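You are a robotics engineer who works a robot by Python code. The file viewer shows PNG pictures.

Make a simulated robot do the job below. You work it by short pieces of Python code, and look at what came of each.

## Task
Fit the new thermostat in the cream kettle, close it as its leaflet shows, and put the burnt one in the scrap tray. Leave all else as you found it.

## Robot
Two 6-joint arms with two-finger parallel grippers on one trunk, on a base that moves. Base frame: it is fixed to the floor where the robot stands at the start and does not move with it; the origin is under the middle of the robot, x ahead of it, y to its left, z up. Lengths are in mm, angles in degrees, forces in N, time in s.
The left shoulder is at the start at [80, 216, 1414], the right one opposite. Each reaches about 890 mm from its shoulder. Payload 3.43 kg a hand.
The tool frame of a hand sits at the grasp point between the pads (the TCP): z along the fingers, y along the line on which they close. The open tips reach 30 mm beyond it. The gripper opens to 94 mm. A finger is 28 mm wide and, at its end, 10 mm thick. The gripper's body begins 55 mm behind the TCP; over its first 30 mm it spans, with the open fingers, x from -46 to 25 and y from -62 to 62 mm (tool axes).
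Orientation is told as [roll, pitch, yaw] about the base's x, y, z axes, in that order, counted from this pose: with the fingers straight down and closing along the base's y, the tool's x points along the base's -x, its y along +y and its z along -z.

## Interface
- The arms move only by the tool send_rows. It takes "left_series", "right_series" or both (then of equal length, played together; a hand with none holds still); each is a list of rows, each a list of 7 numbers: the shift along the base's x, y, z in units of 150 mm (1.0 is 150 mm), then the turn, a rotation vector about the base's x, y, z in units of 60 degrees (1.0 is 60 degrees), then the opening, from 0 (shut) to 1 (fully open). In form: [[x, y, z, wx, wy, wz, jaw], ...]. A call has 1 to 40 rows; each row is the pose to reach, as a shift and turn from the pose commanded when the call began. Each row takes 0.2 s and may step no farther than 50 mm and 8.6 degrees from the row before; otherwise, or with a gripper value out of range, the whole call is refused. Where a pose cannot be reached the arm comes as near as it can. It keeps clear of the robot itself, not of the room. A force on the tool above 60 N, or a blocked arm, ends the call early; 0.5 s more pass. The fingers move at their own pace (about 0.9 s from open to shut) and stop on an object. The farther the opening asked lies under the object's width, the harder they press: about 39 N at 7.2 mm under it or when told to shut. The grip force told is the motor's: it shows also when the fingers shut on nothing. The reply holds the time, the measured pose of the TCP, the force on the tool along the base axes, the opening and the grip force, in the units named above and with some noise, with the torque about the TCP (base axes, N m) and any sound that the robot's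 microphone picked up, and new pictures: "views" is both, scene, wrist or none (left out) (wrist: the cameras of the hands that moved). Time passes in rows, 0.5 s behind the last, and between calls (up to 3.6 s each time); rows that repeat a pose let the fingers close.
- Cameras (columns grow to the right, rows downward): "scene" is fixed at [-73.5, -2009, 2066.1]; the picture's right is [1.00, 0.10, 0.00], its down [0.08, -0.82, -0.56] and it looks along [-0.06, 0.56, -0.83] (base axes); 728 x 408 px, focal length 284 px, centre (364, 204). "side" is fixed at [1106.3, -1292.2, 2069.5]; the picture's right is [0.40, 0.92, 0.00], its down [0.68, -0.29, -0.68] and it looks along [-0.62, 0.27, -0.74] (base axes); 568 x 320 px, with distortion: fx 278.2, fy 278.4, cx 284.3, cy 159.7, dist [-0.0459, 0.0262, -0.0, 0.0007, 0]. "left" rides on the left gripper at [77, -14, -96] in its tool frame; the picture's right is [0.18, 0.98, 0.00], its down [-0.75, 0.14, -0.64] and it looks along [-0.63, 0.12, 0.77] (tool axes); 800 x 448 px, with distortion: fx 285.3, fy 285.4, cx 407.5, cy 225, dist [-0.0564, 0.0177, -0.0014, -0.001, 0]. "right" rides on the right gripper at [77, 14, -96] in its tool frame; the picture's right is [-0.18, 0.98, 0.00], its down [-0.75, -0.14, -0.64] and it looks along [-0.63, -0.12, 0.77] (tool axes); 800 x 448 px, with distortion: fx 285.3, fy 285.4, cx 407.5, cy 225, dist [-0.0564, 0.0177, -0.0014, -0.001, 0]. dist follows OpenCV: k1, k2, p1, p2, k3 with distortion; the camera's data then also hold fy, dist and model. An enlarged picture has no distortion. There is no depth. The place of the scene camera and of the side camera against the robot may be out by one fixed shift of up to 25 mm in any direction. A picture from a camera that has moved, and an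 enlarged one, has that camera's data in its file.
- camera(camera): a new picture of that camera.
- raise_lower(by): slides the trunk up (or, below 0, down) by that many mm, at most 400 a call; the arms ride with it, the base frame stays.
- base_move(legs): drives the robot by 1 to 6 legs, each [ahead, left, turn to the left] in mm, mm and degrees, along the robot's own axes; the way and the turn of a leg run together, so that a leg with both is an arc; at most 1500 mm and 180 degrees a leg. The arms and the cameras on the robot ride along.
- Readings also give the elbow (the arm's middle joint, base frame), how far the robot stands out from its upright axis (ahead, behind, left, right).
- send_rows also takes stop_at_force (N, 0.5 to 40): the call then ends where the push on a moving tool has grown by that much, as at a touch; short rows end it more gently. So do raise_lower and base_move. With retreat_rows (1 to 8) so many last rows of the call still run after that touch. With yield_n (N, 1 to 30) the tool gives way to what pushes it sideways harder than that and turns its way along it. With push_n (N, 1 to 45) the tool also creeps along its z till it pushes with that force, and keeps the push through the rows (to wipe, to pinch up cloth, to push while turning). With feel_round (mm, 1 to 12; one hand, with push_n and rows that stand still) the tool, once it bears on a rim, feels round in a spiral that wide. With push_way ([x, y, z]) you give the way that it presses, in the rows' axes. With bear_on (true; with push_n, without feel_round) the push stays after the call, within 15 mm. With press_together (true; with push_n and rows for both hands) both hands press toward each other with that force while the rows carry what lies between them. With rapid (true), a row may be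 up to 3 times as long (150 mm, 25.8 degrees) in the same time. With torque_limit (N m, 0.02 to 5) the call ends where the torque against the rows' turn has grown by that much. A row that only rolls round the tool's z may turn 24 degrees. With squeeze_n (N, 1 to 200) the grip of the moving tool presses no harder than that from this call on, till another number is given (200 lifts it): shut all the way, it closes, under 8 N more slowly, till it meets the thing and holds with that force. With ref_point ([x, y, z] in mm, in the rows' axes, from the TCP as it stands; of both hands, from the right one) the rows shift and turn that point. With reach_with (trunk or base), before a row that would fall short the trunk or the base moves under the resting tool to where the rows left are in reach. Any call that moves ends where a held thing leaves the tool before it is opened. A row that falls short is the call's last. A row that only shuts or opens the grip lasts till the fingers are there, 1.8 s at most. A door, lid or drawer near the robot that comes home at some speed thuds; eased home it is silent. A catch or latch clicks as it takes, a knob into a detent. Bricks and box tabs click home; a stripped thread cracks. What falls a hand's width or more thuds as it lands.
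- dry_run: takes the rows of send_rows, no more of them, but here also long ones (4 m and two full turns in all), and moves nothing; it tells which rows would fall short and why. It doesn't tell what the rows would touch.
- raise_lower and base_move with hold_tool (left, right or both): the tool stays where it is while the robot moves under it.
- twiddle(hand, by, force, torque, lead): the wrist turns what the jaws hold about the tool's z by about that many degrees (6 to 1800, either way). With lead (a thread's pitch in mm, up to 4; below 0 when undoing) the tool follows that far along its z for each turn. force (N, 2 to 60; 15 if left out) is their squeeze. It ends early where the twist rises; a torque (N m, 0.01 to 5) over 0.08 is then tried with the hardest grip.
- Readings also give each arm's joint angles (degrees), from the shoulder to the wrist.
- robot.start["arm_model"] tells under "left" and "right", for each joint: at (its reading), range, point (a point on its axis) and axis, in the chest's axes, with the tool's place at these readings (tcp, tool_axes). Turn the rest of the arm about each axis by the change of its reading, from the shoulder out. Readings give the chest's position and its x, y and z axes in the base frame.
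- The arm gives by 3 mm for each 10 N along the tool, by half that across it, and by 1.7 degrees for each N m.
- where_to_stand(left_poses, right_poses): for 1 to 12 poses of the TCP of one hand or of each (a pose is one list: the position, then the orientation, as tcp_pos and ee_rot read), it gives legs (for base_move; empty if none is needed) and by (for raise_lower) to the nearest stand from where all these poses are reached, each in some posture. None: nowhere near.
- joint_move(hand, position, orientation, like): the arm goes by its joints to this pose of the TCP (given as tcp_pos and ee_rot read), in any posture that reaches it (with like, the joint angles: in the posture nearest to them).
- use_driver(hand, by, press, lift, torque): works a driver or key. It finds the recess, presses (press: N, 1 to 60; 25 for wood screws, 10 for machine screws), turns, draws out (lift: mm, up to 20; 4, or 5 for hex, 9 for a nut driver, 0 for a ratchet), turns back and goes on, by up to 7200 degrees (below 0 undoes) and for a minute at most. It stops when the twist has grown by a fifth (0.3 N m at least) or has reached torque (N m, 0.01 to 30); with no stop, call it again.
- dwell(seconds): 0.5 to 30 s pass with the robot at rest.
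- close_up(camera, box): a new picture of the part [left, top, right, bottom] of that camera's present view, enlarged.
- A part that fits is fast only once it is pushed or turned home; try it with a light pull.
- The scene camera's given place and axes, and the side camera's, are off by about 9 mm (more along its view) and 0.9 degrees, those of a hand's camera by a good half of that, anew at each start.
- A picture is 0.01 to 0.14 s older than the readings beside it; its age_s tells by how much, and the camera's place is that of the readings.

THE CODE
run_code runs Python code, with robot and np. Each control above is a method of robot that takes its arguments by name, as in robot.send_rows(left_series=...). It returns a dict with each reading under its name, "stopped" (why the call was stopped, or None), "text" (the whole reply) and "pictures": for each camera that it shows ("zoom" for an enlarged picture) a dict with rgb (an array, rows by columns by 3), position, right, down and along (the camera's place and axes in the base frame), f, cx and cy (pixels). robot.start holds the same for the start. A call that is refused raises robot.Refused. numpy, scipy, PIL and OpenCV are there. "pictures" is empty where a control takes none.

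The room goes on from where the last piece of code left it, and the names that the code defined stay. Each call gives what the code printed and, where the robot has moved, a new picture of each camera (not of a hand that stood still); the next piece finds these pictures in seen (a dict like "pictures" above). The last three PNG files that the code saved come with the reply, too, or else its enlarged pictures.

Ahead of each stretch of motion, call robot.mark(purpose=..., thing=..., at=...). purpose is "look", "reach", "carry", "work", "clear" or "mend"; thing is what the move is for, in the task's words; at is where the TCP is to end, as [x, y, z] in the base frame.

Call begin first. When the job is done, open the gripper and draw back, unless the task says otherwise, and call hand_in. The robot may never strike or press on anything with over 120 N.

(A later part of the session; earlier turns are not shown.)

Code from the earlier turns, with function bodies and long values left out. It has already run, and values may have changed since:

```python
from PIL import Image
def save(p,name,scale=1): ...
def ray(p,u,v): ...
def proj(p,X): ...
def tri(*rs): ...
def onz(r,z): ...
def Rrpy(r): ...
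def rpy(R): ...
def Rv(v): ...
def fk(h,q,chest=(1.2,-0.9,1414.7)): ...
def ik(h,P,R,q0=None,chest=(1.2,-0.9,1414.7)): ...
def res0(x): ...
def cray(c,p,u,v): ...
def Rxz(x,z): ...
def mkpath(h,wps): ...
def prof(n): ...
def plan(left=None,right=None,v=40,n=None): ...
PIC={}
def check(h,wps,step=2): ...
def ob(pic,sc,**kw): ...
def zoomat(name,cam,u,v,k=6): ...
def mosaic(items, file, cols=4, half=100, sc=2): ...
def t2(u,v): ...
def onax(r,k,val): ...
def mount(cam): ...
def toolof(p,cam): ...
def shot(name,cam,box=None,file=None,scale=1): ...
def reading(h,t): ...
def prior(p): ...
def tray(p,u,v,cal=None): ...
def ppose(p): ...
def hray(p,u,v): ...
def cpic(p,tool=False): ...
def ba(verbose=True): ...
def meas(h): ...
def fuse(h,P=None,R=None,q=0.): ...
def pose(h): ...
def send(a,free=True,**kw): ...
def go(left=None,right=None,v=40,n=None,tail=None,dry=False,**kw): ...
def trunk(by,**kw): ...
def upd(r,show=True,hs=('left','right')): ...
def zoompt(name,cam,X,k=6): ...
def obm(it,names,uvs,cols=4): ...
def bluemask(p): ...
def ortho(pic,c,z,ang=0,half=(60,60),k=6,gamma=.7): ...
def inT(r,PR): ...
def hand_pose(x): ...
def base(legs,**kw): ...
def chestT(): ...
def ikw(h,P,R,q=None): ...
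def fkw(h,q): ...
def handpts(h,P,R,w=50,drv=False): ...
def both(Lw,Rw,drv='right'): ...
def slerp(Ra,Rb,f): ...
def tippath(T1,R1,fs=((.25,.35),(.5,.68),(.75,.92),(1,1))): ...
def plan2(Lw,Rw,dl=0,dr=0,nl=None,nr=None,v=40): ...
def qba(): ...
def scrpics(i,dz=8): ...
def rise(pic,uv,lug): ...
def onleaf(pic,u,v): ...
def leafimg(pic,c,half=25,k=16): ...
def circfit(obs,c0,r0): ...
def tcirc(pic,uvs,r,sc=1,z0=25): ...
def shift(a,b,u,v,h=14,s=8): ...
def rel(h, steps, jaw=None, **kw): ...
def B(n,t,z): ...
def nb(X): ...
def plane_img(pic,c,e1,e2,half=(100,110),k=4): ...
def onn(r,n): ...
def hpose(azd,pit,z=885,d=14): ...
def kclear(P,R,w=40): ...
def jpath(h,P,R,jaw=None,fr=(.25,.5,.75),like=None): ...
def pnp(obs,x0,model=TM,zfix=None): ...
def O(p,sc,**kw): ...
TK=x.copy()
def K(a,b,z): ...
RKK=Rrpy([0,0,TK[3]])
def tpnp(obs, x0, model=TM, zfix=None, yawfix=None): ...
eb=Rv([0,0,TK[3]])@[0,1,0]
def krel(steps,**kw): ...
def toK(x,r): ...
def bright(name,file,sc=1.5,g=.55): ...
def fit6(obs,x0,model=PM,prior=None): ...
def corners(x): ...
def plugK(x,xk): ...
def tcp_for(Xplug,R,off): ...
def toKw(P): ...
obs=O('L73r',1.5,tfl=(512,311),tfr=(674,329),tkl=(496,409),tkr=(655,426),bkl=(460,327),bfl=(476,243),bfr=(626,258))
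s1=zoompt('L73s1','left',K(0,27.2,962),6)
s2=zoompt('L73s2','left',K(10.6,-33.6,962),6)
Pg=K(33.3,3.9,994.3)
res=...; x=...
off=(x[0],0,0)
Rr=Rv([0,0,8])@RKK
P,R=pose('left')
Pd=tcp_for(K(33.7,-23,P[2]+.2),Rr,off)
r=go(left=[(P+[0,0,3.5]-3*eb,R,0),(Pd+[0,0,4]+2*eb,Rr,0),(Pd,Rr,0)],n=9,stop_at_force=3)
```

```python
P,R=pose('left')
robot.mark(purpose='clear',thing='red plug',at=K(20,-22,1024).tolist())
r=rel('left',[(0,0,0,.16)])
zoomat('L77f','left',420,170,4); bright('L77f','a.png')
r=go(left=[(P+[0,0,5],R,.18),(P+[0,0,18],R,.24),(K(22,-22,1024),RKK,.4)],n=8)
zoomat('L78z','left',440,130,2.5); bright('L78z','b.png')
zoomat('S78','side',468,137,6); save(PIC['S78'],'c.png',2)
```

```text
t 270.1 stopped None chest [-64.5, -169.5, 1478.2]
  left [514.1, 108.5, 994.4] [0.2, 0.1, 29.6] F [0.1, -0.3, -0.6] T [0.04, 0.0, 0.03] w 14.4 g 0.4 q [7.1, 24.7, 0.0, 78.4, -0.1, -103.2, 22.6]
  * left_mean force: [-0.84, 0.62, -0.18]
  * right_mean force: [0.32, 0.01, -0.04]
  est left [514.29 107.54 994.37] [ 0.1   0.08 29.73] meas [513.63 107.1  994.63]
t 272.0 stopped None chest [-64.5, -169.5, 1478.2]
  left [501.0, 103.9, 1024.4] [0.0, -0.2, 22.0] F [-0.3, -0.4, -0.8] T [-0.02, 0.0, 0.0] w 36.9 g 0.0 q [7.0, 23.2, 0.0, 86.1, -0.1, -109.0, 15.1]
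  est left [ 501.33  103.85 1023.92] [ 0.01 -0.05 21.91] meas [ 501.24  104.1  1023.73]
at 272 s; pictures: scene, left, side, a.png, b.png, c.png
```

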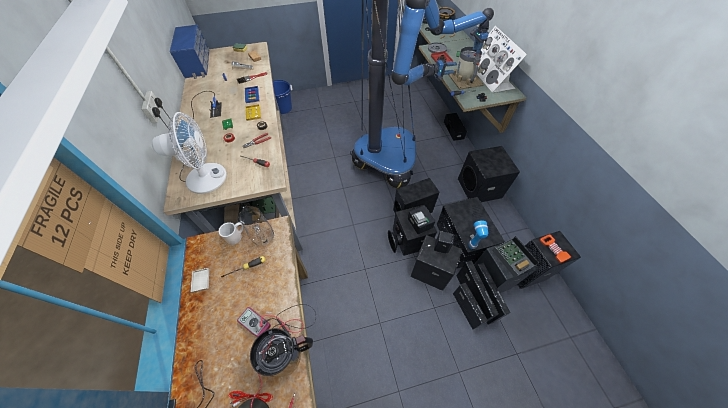

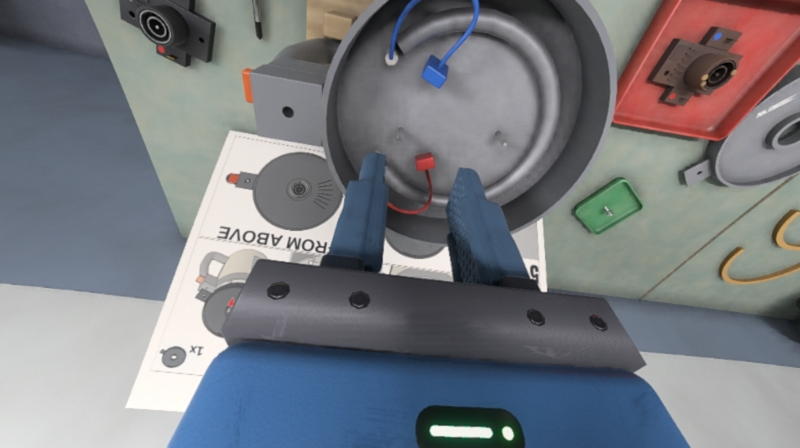

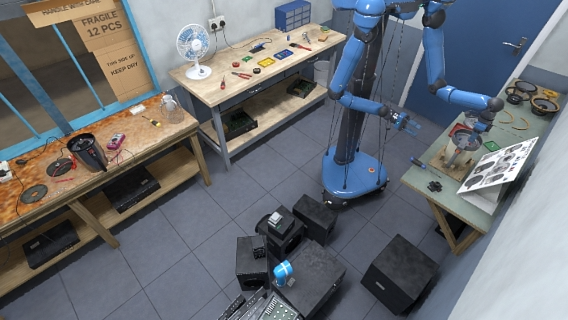

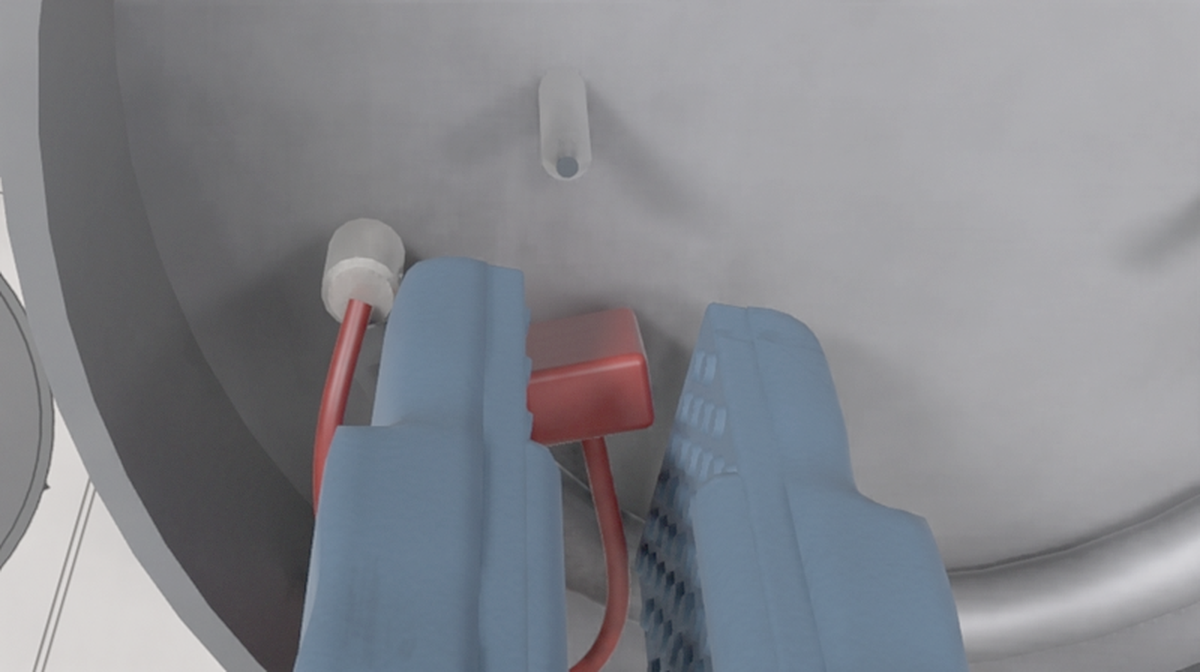

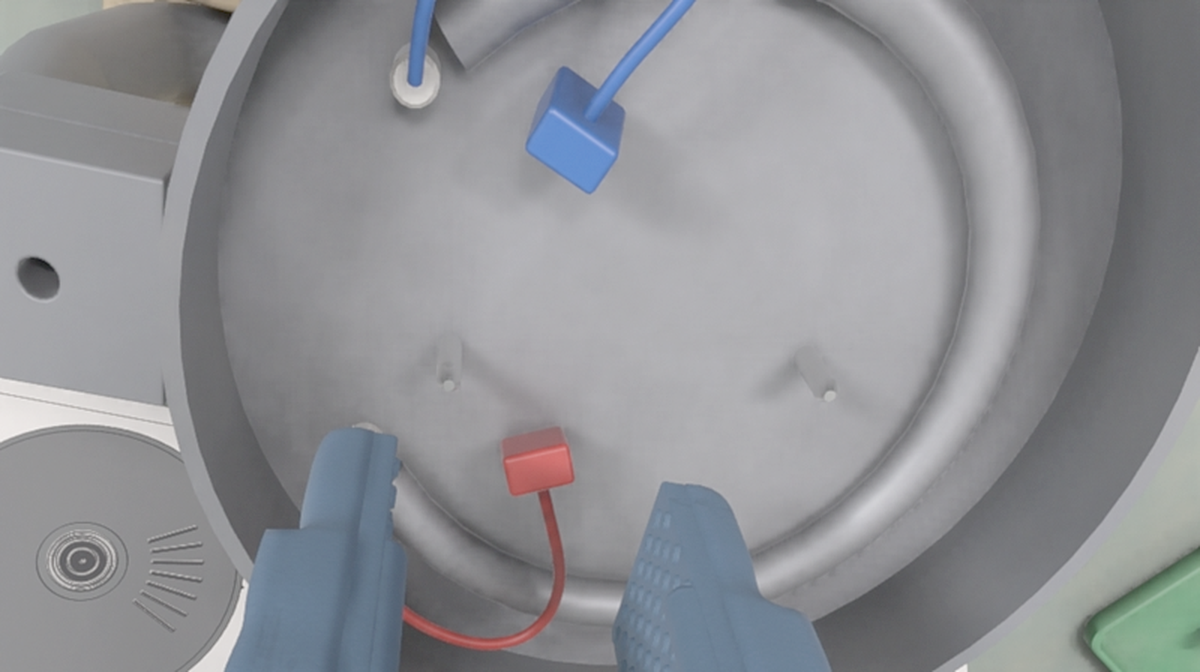

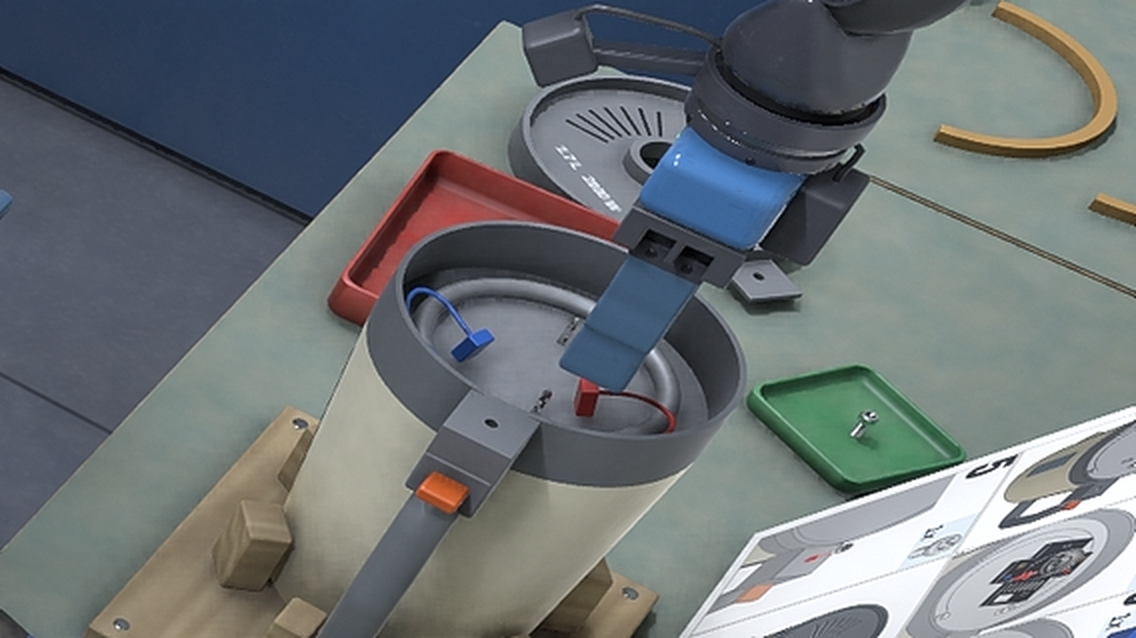

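```python
print(zoompt('L78r','left',K(20,-18,962),6)); bright('L78r','a.png')
print(zoompt('L78b','left',K(-27,-23,962),6)); bright('L78b','b.png')
KM={'s1':(0,27.2,15),'s2':(10.8,-33.5,15),'pb':(-29.8,-45.6,9),'pr':(29.8,-45.6,9)}
xk,res=tpnp(O('L78z',1.5,s1=(829,395),s2=(448,385),pb=(414,80)),[22,22,70,0],model=KM); print(xk,res); P,R=pose('left'); print(P+R@xk[:3])
```

```text
('L78r', np.float64(396.8571613629761), np.float64(227.31854977242767))
('L78b', np.float64(396.743475828055), np.float64(227.3022545261838))
[21.68 21.6  70.08 -0.72] [0.18 0.31 0.22]
[473.2  115.84 953.82]
at 272 s; pictures: a.png, b.png
```

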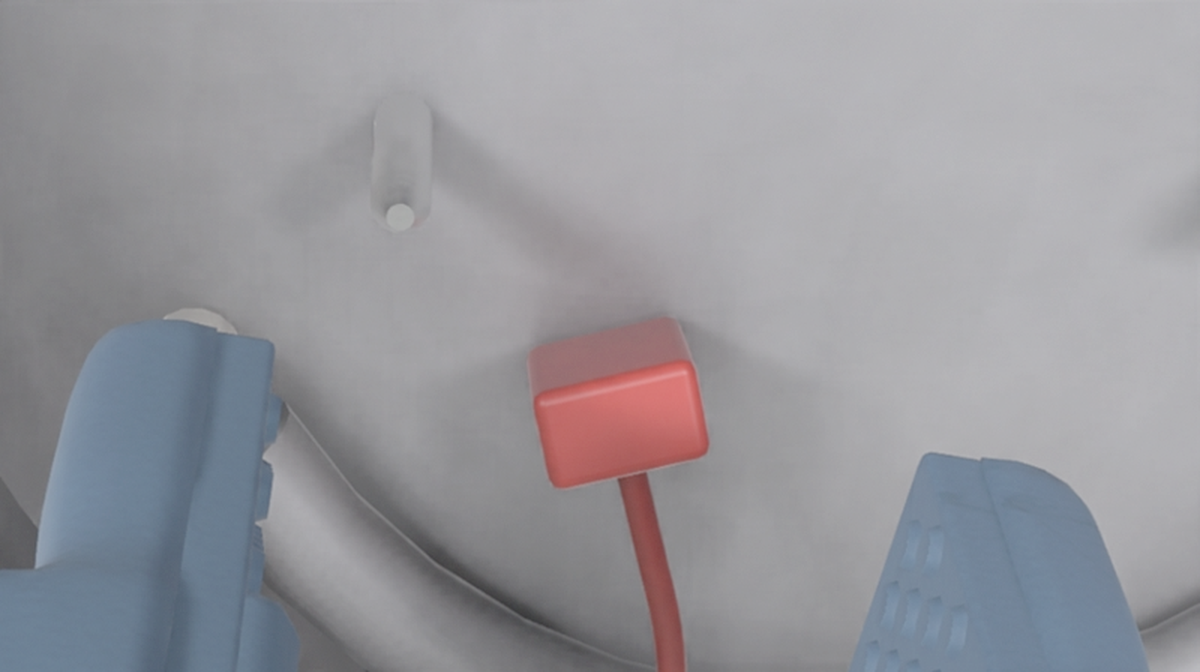

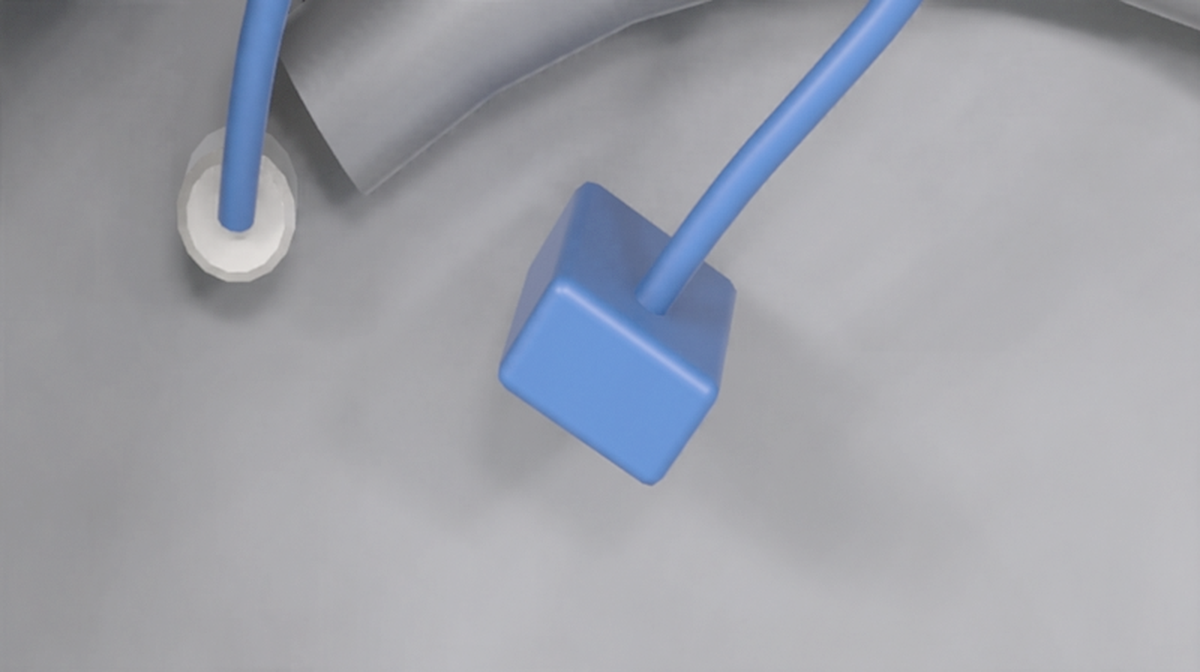

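```python
fl=lambda z,w=.3:(lambda x:[w*(max(c[2] for c in corners(x).values())-z)])
x,res=fit6(O('L78r',1.5,tfl=(534,399),tfr=(695,361),tkl=(552,490),tkr=(711,455),bfl=(527,350),bfr=(676,315)),[-5,0,70,0,0,20],prior=fl(xk[2])); print(x,res); print(plugK(x,xk))
x,res=fit6(O('L78b',1.5,tfl=(561,283),tfr=(721,389),tkl=(497,378),tkr=(653,488),bfl=(586,179),bfr=(738,286)),[50,0,70,0,0,-20],prior=fl(xk[2])); print(x,res); print(plugK(x,xk))
```

```text
[ -3.6    6.31  68.63  -0.34 -14.06  23.18] [0.14 0.22 0.23 0.12 0.16 0.17]
{'tfl': array([ 21.14, -21.98,  15.72]), 'tfr': array([ 16.77, -12.01,  15.13]), 'tkl': array([ 26.98, -19.33,  17.27]), 'tkr': array([22.61, -9.36, 16.68]), 'bfl': array([ 24.74, -21.28,   0.97]), 'bfr': array([ 20.37, -11.31,   0.37]), 'bkl': array([ 30.58, -18.63,   2.52]), 'bkr': array([26.21, -8.66,  1.93])}
[ 51.56   1.09  68.73   5.4   12.94 -19.68] [0.15 0.2  0.26 0.11 0.19 0.17]
{'tfl': array([-31.35, -26.92,  16.58]), 'tfr': array([-27.73, -16.66,  17.16]), 'tkl': array([-25.27, -28.98,  15.03]), 'tkr': array([-21.65, -18.71,  15.61]), 'bfl': array([-34.46, -24.99,   1.83]), 'bfr': array([-30.84, -14.73,   2.41]), 'bkl': array([-28.38, -27.04,   0.28]), 'bkr': array([-24.77, -16.78,   0.86])}
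at 272 s; pictures: none, as the robot has not moved
```

```python
from scipy.optimize import minimize
from scipy.interpolate import CubicSpline
pts=np.array([(29.8,-45.6),(41,-46),(50,-42),(56.5,-32),(59,-20),(56.5,-8),(50,0),(41,3.8),(32,4.4)])
s=np.r_[0,np.cumsum(np.linalg.norm(np.diff(pts,axis=0),axis=1))]; N=10; Q=CubicSpline(s,pts)(np.linspace(0,s[-1],N+1)); D=np.diff(Q,axis=0); Ls=np.linalg.norm(D,axis=1); A0=np.unwrap(np.arctan2(D[:,1],D[:,0]))
def tip(q):
    c=np.cumsum(q); A=A0+c[:N]; p=Q[0]+np.array([Ls@np.cos(A),Ls@np.sin(A)]); y=c[-1]
    return np.r_[p-3.3*np.array([np.cos(y),np.sin(y)]),np.degrees(y)]
def drive(qp,q,goal,ky,h=0.0,n=10):
    t0=tip(q)
    for f in np.linspace(0,1,n+1)[1:]:
        g=t0+f*(np.array(goal)-t0)
        def E(q):
            e=np.abs(q-qp); return np.sum(np.where(e<ky,.5*e*e,ky*e-.5*ky*ky))+.5*h*q@q
        q=minimize(E,q,constraints={'type':'eq','fun':lambda q:(tip(q)-g)/30},method='SLSQP',options={'ftol':1e-10}).x
        qp=q-np.clip(q-qp,-ky,ky)
    return qp,q
for h in (0.02,.1):
  for ky in (.03,.06,.1,.15,.2):
    z=np.zeros(N+1); qp,q=drive(z,z,(43,3.5,-8),ky,h); t1=tip(qp/(1+h))
    qp,q=drive(qp,qp/(1+h),(32,-23.2,8),ky,h); t2=tip(qp/(1+h))
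    qb,q=drive(z,z,(32.3,-22.6,0),ky,h); t3=tip(qb/(1+h))
    print(h,ky,'red1',t1.round(1),'red2',t2.round(1),'blue',t3.round(1))
print('seen red1 (29,4,0) red2 (22.6,-15.5,23) blue (27.1,-22.4,20)')
```

```text
0.02 0.03 red1 [37.2  4.5 -6.6] red2 [ 32.7 -19.1   6. ] blue [ 32.9 -18.7  -1.3]
0.02 0.06 red1 [32.   4.5 -3.8] red2 [ 33.4 -16.2   5.2] blue [ 33.9 -15.7  -2.4]
0.02 0.1 red1 [28.7  4.4  0. ] red2 [ 34.2 -12.6   4.2] blue [ 34.9 -12.3  -2.8]
0.02 0.15 red1 [28.7  4.4  0. ] red2 [34.7 -7.5  0.8] blue [36.2 -8.  -3.8]
0.02 0.2 red1 [28.7  4.4  0. ] red2 [35.6 -2.4 -3.4] blue [37.8 -3.4 -6.1]
0.1 0.03 red1 [36.6  4.6 -6.3] red2 [ 32.2 -17.1   5.9] blue [ 32.6 -16.7  -0.9]
0.1 0.06 red1 [31.8  4.5 -3.6] red2 [ 32.3 -13.9   4.3] blue [ 32.7 -13.7  -1.8]
0.1 0.1 red1 [28.7  4.4  0. ] red2 [ 33.2 -10.1   2.6] blue [34.  -9.8 -4. ]
0.1 0.15 red1 [28.7  4.4  0. ] red2 [34.5 -5.8  0.9] blue [35.4 -5.5 -5.8]
0.1 0.2 red1 [28.7  4.4  0. ] red2 [35.1 -1.1 -3.5] blue [36.7 -1.7 -6.9]
seen red1 (29,4,0) red2 (22.6,-15.5,23) blue (27.1,-22.4,20)
at 272 s; pictures: none, as the robot has not moved
```

```python
def drive2(qp,q,goal,k,ky,h,n=6,free=False):
    t0=tip(q); m=2 if free else 3
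    for f in np.linspace(0,1,n+1)[1:]:
        g=t0+f*(np.array(goal)-t0)
        def E(q):
            d=q-qp; e=np.abs(d); return np.sum(k*np.where(e<ky,.5*e*e,ky*e-.5*ky*ky))+.5*np.sum(h*q*q), k*np.clip(d,-ky,ky)+h*q
        q=minimize(E,q,jac=True,constraints={'type':'eq','fun':lambda q:(tip(q)-g)[:m]/30},method='SLSQP',options={'ftol':1e-11}).x
        qp=q-np.clip(q-qp,-ky,ky)
    return qp,q
def relax(qp,k,ky,h):
    q=np.clip(qp*k/(k+h),-k*ky/h,k*ky/h); return q-np.clip(q-qp,-ky,ky),q
z=np.zeros(N+1); o=np.ones(N+1)
print('elastic pinned',tip(drive2(z,z,(23.5,-15.4,0),o,9*o,.01*o,free=True)[1]),tip(drive2(z,z,(28,-21.8,0),o,9*o,.01*o,free=True)[1]),tip(drive2(z,z,(42.5,9.5,0),o,9*o,.01*o,free=True)[1]))
MOD={}
for c in (.1,.15,.2,.3): MOD['clip%.2f'%c]=(5*o,c/5*o,o)
for ke in (.1,.3):
    for ky in (.03,.06,.1):
        k=o.copy(); k[[0,-1]]=ke; y=ky*o; y[[0,-1]]=9; MOD['soft%.1f %.2f'%(ke,ky)]=(k,y,.02*o)
        k=o.copy(); k[-1]=ke; y=ky*o; y[-1]=9; MOD['softplug%.1f %.2f'%(ke,ky)]=(k,y,.02*o)
for nme,m in MOD.items():
    qp,q=drive2(z,z,(43,3.5,-8),*m); qp,q=relax(qp,*m); t1=tip(q)
    qp,q=drive2(z,z,(32,-23.2,8),*m); qp,q=relax(qp,*m); t2=tip(q)
    qb,_=drive2(z,z,(32.3,-22.6,0),*m); t3=tip(relax(qb,*m)[1])
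    print(nme,t1.round(),t2.round(),t3.round(),[tip(relax(drive2(qp,q,g,*m)[0],*m)[1]).round() for g in ((38,-32,20),(42,-28,0))])
print('seen red1 (29,4,0) red2 (22.6,-15.5,23) blue (27.1,-22.4,20)')
```

```text
elastic pinned [ 23.5  -15.4   38.77] [ 28.   -21.8   49.46] [ 42.5    9.5  -20.15]
clip0.10 [37.  5. -6.] [30. -6.  5.] [29. -6.  3.] [array([31., -7.,  6.]), array([32., -6.,  3.])]
clip0.15 [36.  5. -6.] [ 30. -10.   7.] [30. -9.  4.] [array([ 32., -12.,  10.]), array([ 33., -11.,   7.])]
clip0.20 [34.  5. -5.] [ 30. -12.   8.] [ 30. -12.   4.] [array([ 33., -17.,  13.]), array([ 34., -15.,   8.])]
clip0.30 [32.  5. -3.] [ 32. -12.   4.] [ 32. -12.  -1.] [array([ 34., -20.,  14.]), array([ 36., -16.,   4.])]
soft0.1 0.03 [29.  4.  0.] [ 22. -21.  42.] [ 22. -21.  40.] [array([ 30., -27.,  47.]), array([ 32., -22.,  30.])]
softplug0.1 0.03 [ 37.   4. -10.] [ 32. -20.  18.] [ 33. -20.  14.] [array([ 37., -28.,  22.]), array([ 41., -24.,   3.])]
soft0.1 0.06 [29.  4.  0.] [ 22. -17.  36.] [ 21. -17.  36.] [array([ 24., -26.,  53.]), array([ 25., -19.,  38.])]
softplug0.1 0.06 [33.  4. -5.] [ 32. -17.  19.] [ 33. -16.  15.] [array([ 36., -25.,  23.]), array([ 41., -21.,   2.])]
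soft0.1 0.10 [29.  4.  0.] [ 22. -11.  26.] [ 21. -11.  26.] [array([ 22., -20.,  41.]), array([ 22., -14.,  32.])]
softplug0.1 0.10 [29.  4. -0.] [ 30. -13.  20.] [ 32. -12.  17.] [array([ 34., -21.,  22.]), array([ 41., -16.,   1.])]
soft0.3 0.03 [34.  5. -6.] [ 28. -20.  26.] [ 28. -20.  19.] [array([ 34., -28.,  31.]), array([ 37., -23.,  13.])]
softplug0.3 0.03 [ 37.   5. -10.] [ 33. -20.  12.] [ 34. -20.   7.] [array([ 37., -28.,  20.]), array([ 41., -24.,   0.])]
soft0.3 0.06 [29.  4.  0.] [ 24. -18.  33.] [ 25. -18.  30.] [array([ 31., -25.,  35.]), array([ 34., -20.,  19.])]
softplug0.3 0.06 [33.  4. -5.] [ 33. -16.  11.] [ 34. -16.   6.] [array([ 35., -25.,  19.]), array([ 41., -21.,  -2.])]
soft0.3 0.10 [29.  4.  0.] [ 22. -14.  31.] [ 20. -14.  31.] [array([ 26., -22.,  41.]), array([ 29., -16.,  26.])]
softplug0.3 0.10 [29.  4.  0.] [ 33. -12.   9.] [ 34. -12.   4.] [array([ 34., -21.,  16.]), array([ 42., -17.,  -5.])]
seen red1 (29,4,0) red2 (22.6,-15.5,23) blue (27.1,-22.4,20)
at 272 s; pictures: none, as the robot has not moved
```

```python
def KF(xk,P,R):
    o=P+R@xk[:3]; y=rpy(R)[2]+xk[3]; M=Rv([0,0,y])
    return (lambda a,b,z:o+M@np.array([a,b,z],float)),(lambda dy=0:Rrpy([0,0,y+dy]))
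K2,R2=KF(xk,*pose('left'))
Pg=K2(24.6,-14.9,40.6)
robot.mark(purpose='mend',thing='red plug',at=Pg.tolist())
r=go(left=[(Pg+[0,0,19],R2(20),.2),(Pg+[0,0,9],R2(23),.18),(Pg,R2(23),.18)],n=9,stop_at_force=3)
zoomat('L79f','left',420,170,4); bright('L79f','a.png')
if not r['stopped']:
    r=rel('left',[(0,0,0,0)],squeeze_n=25)
    zoomat('L80f','left',420,170,4); bright('L80f','b.png')
```

```text
t 274.4 stopped None chest [-64.4, -169.5, 1478.2]
  left [502.3, 112.1, 994.0] [0.1, 0.1, 44.3] F [-0.2, -0.4, -0.3] T [0.0, 0.0, 0.01] w 17.8 g 0.1 q [7.9, 22.8, 0.0, 81.2, -0.1, -104.2, 36.4]
  est left [501.88 111.32 994.24] [ 0.07  0.07 44.2 ] meas [502.31 111.92 994.03]
t 276.2 stopped None chest [-64.4, -169.5, 1478.2]
  left [502.4, 111.8, 994.6] [-0.1, -0.1, 44.2] F [-0.4, 0.5, 1.0] T [-0.01, -0.03, 0.02] w 10.8 g 20.9 q [7.8, 22.6, 0.0, 81.6, -0.1, -104.0, 36.5]
  * left_mean force: [-0.04, -0.07, -0.1]
  * right_mean force: [0.18, -0.11, 0.05]
  est left [502.06 111.28 994.14] [ 0.03 -0.   44.19] meas [502.43 111.2  993.93]
at 276 s; pictures: scene, left, side, a.png, b.png
```

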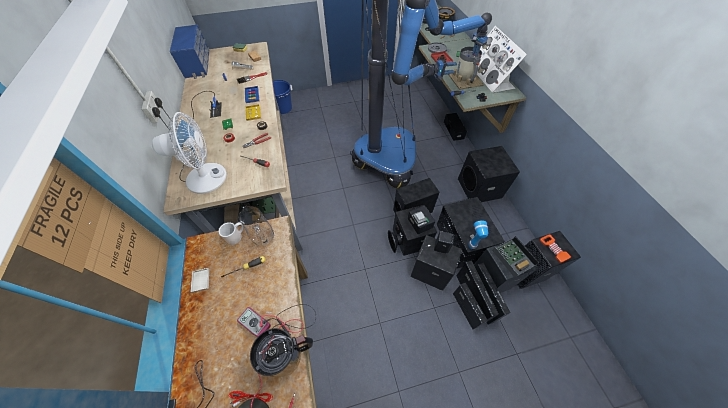

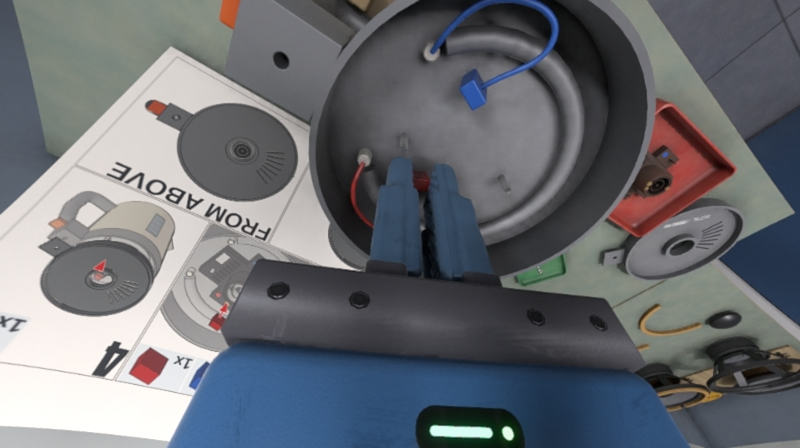

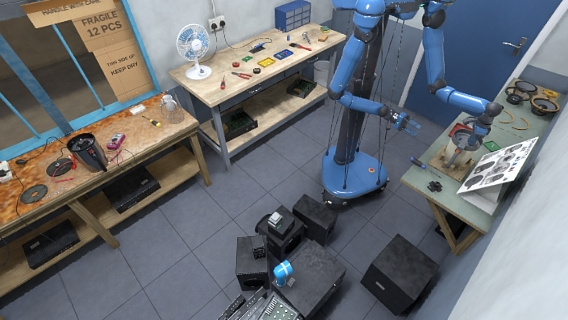

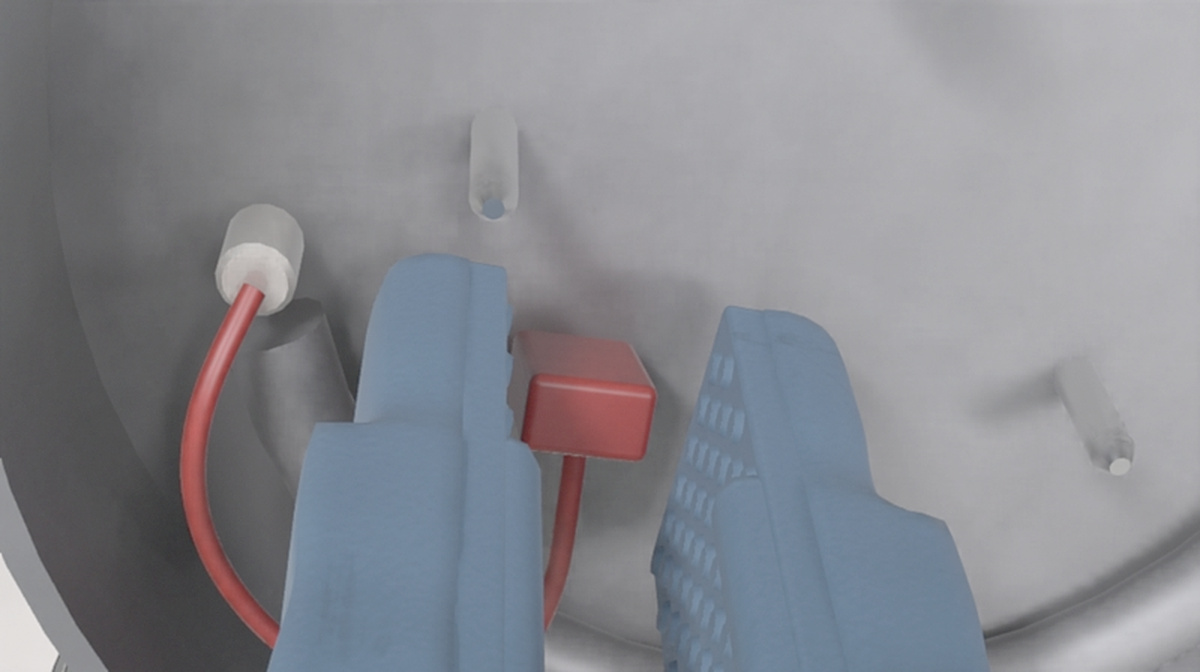

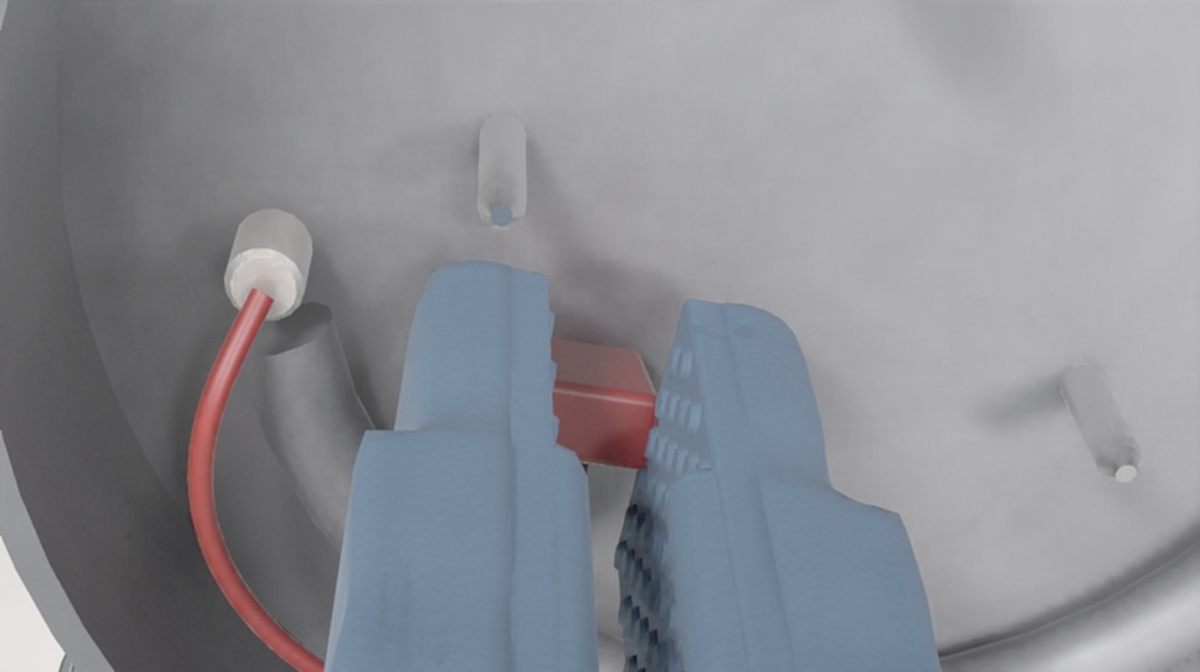

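```python
r=go(left=[(K2(29,-19,50),R2(20),0),(K2(39.5,-31.5,55),R2(12),0)],n=8,stop_at_force=4)
zoomat('L81f','left',420,170,3); bright('L81f','a.png')
zoomat('S81','side',468,137,6); save(PIC['S81'],'c.png',2)
```

```text
t 278.2 stopped None chest [-64.8, -169.4, 1478.2]
  left [521.2, 101.0, 1010.2] [0.3, 0.0, 33.1] F [-1.3, 0.1, 0.5] T [0.01, 0.08, 0.01] w 10.8 g 20.5 q [6.3, 26.0, 0.0, 78.8, -0.3, -104.9, 27.0]
  est left [ 521.4   100.71 1009.06] [ 0.1   0.01 33.17] meas [ 521.36  100.65 1009.5 ]
at 278 s; pictures: scene, left, side, a.png, c.png
```

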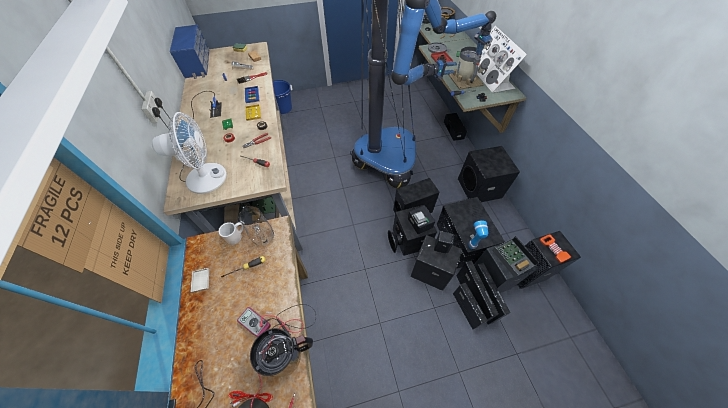

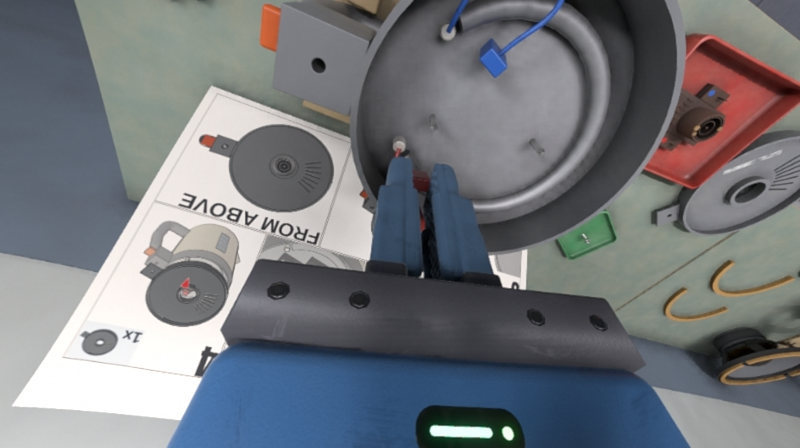

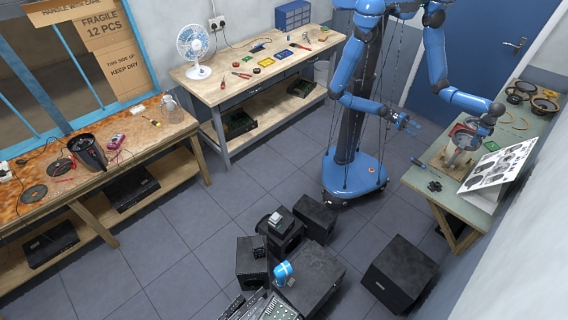

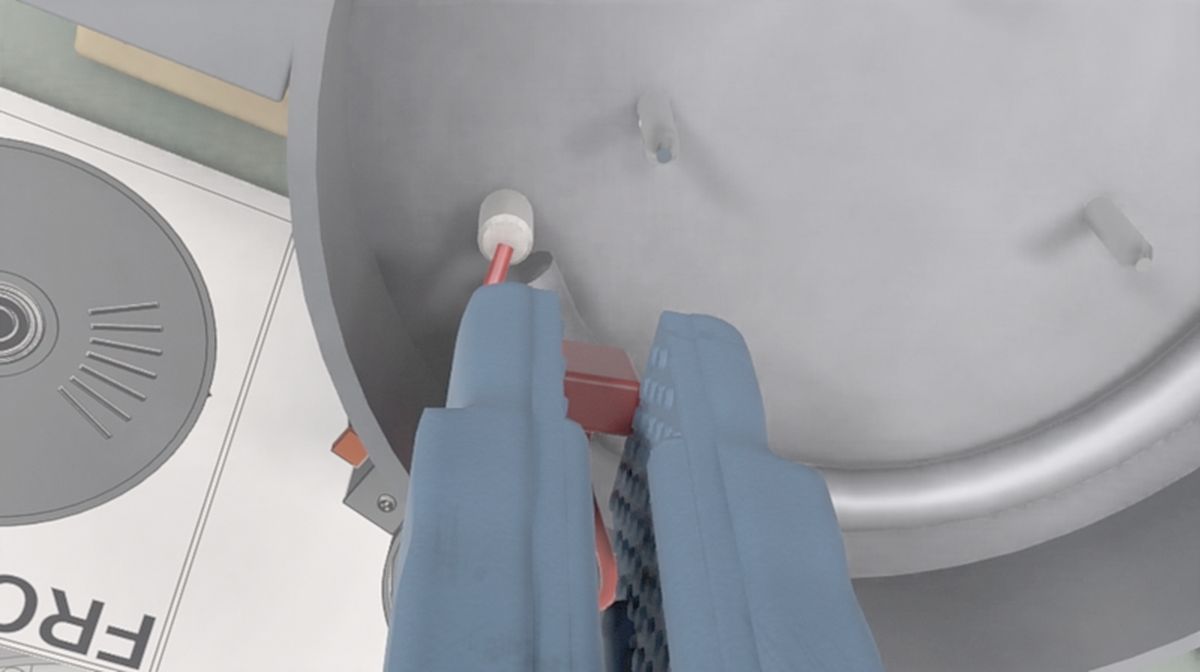

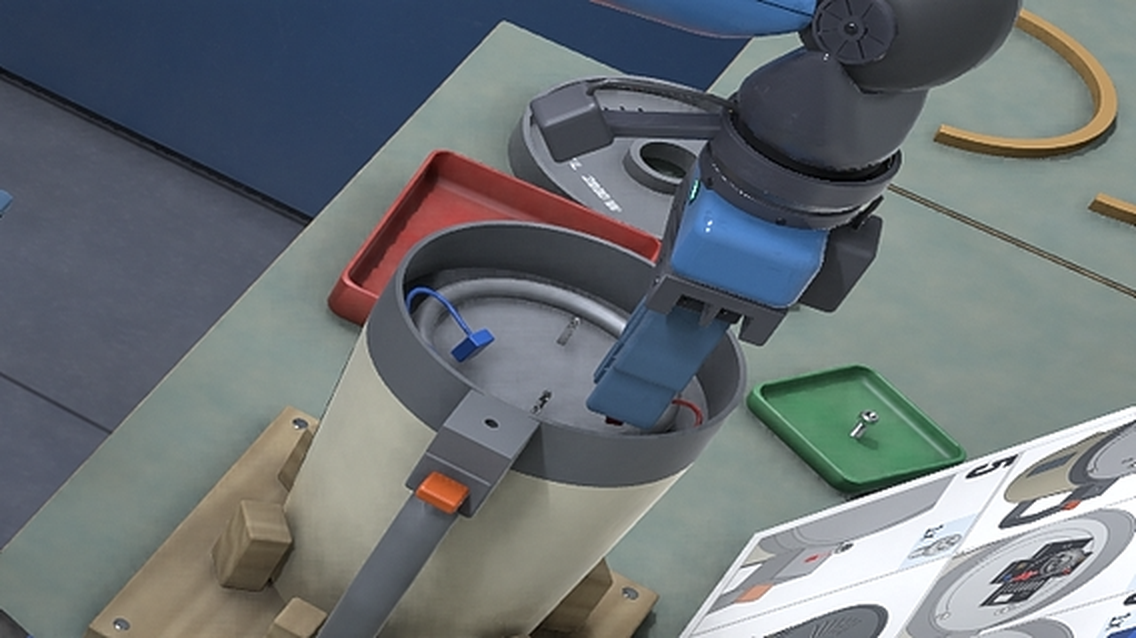

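```python
r=go(left=[(K2(33.5,-25,48),R2(22),0),(K2(31.5,-23.5,41),R2(25),0)],n=7,stop_at_force=3)
r=rel('left',[(0,0,0,.16)])
zoomat('L82f','left',420,170,4); bright('L82f','a.png')
zoomat('S82','side',468,137,6); save(PIC['S82'],'c.png',2)
```

```text
t 280.6 stopped None chest [-64.4, -169.4, 1478.2]
  left [511.0, 106.0, 996.7] [-0.1, -0.1, 46.3] F [0.1, -0.1, 0.0] T [0.04, 0.01, -0.03] w 10.8 g 20.4 q [7.0, 24.0, 0.0, 79.8, 0.0, -103.5, 39.3]
  est left [511.1  105.39 995.61] [-0.05 -0.03 46.22] meas [511.16 105.54 997.03]
t 281.4 stopped None chest [-64.4, -169.5, 1478.2]
  left [511.1, 104.1, 995.5] [0.0, -0.1, 46.2] F [0.3, 0.4, 0.7] T [0.02, 0.01, 0.03] w 14.7 g 0.0 q [7.0, 23.9, 0.0, 79.7, 0.0, -103.4, 39.3]
  * left_mean force: [-0.09, -0.07, 0.18]
  * right_mean force: [-0.06, 0.26, -0.17]
  est left [511.36 105.22 995.37] [-0.05 -0.04 46.21] meas [512.   104.81 994.8 ]
at 281 s; pictures: scene, left, side, a.png, c.png
```

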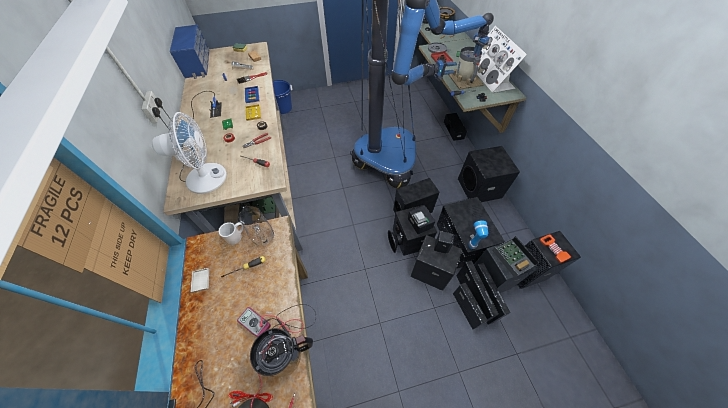

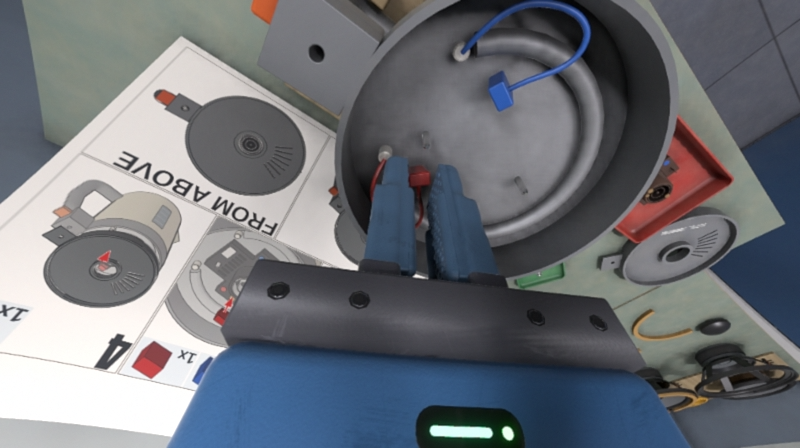

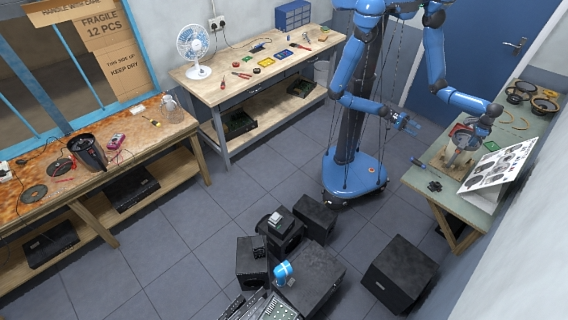

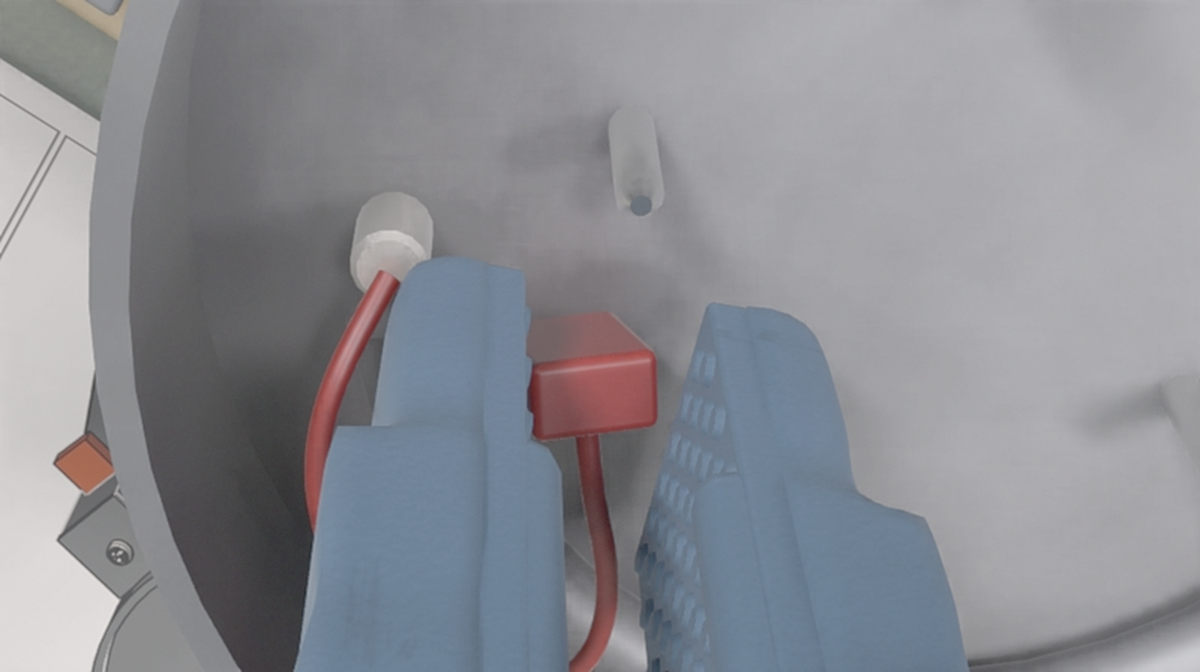

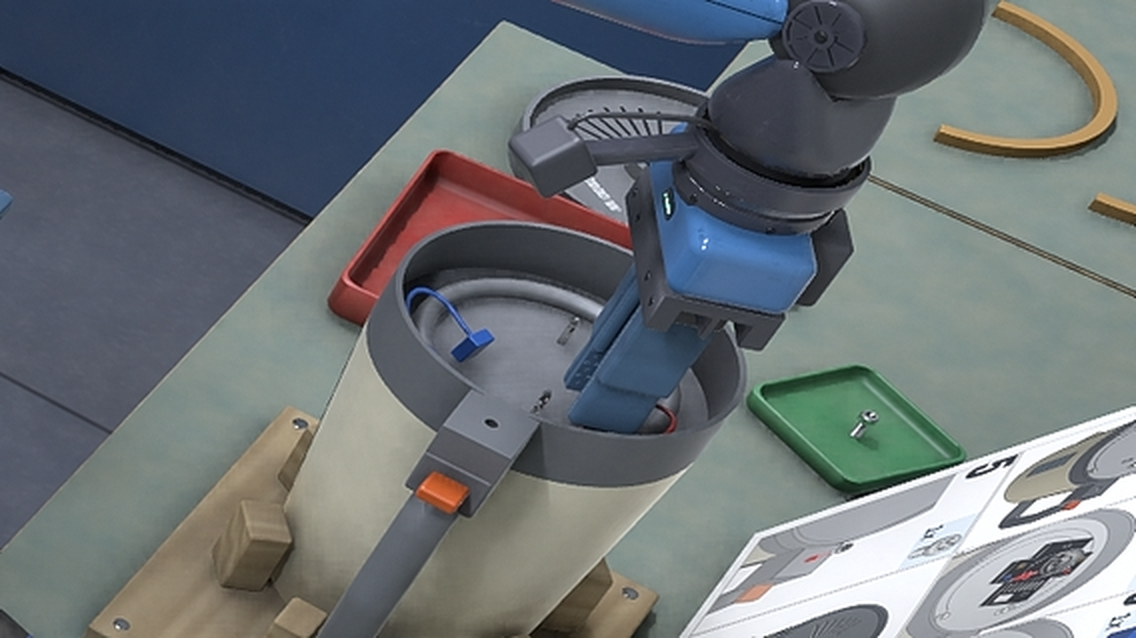

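```python
P,R=pose('left')
robot.mark(purpose='clear',thing='red plug',at=(P+[0,0,30]).tolist())
r=go(left=[(P+[0,0,5],R,.17),(P+[0,0,18],R,.2),(P+[0,0,30],R2(20),.36)],n=8)
print(zoompt('L83r','left',K(20,-20,962),6)); bright('L83r','a.png')
zoomat('L83z','left',450,120,2.5); bright('L83z','b.png')
zoomat('S83','side',468,137,6); save(PIC['S83'],'c.png',2)
```

```text
t 283.3 stopped None chest [-64.4, -169.5, 1478.2]
  left [510.6, 104.3, 1025.8] [-0.2, -0.1, 41.1] F [-0.2, -0.4, 0.6] T [0.0, 0.02, 0.0] w 33.7 g 0.0 q [6.9, 24.8, 0.0, 83.7, 0.1, -108.3, 34.4]
  est left [ 511.17  104.76 1025.44] [-0.05 -0.03 41.17] meas [ 510.72  103.69 1025.6 ]
('L83r', np.float64(398.22198165697705), np.float64(228.59080610290704))
at 283 s; pictures: scene, left, side, a.png, b.png, c.png
```

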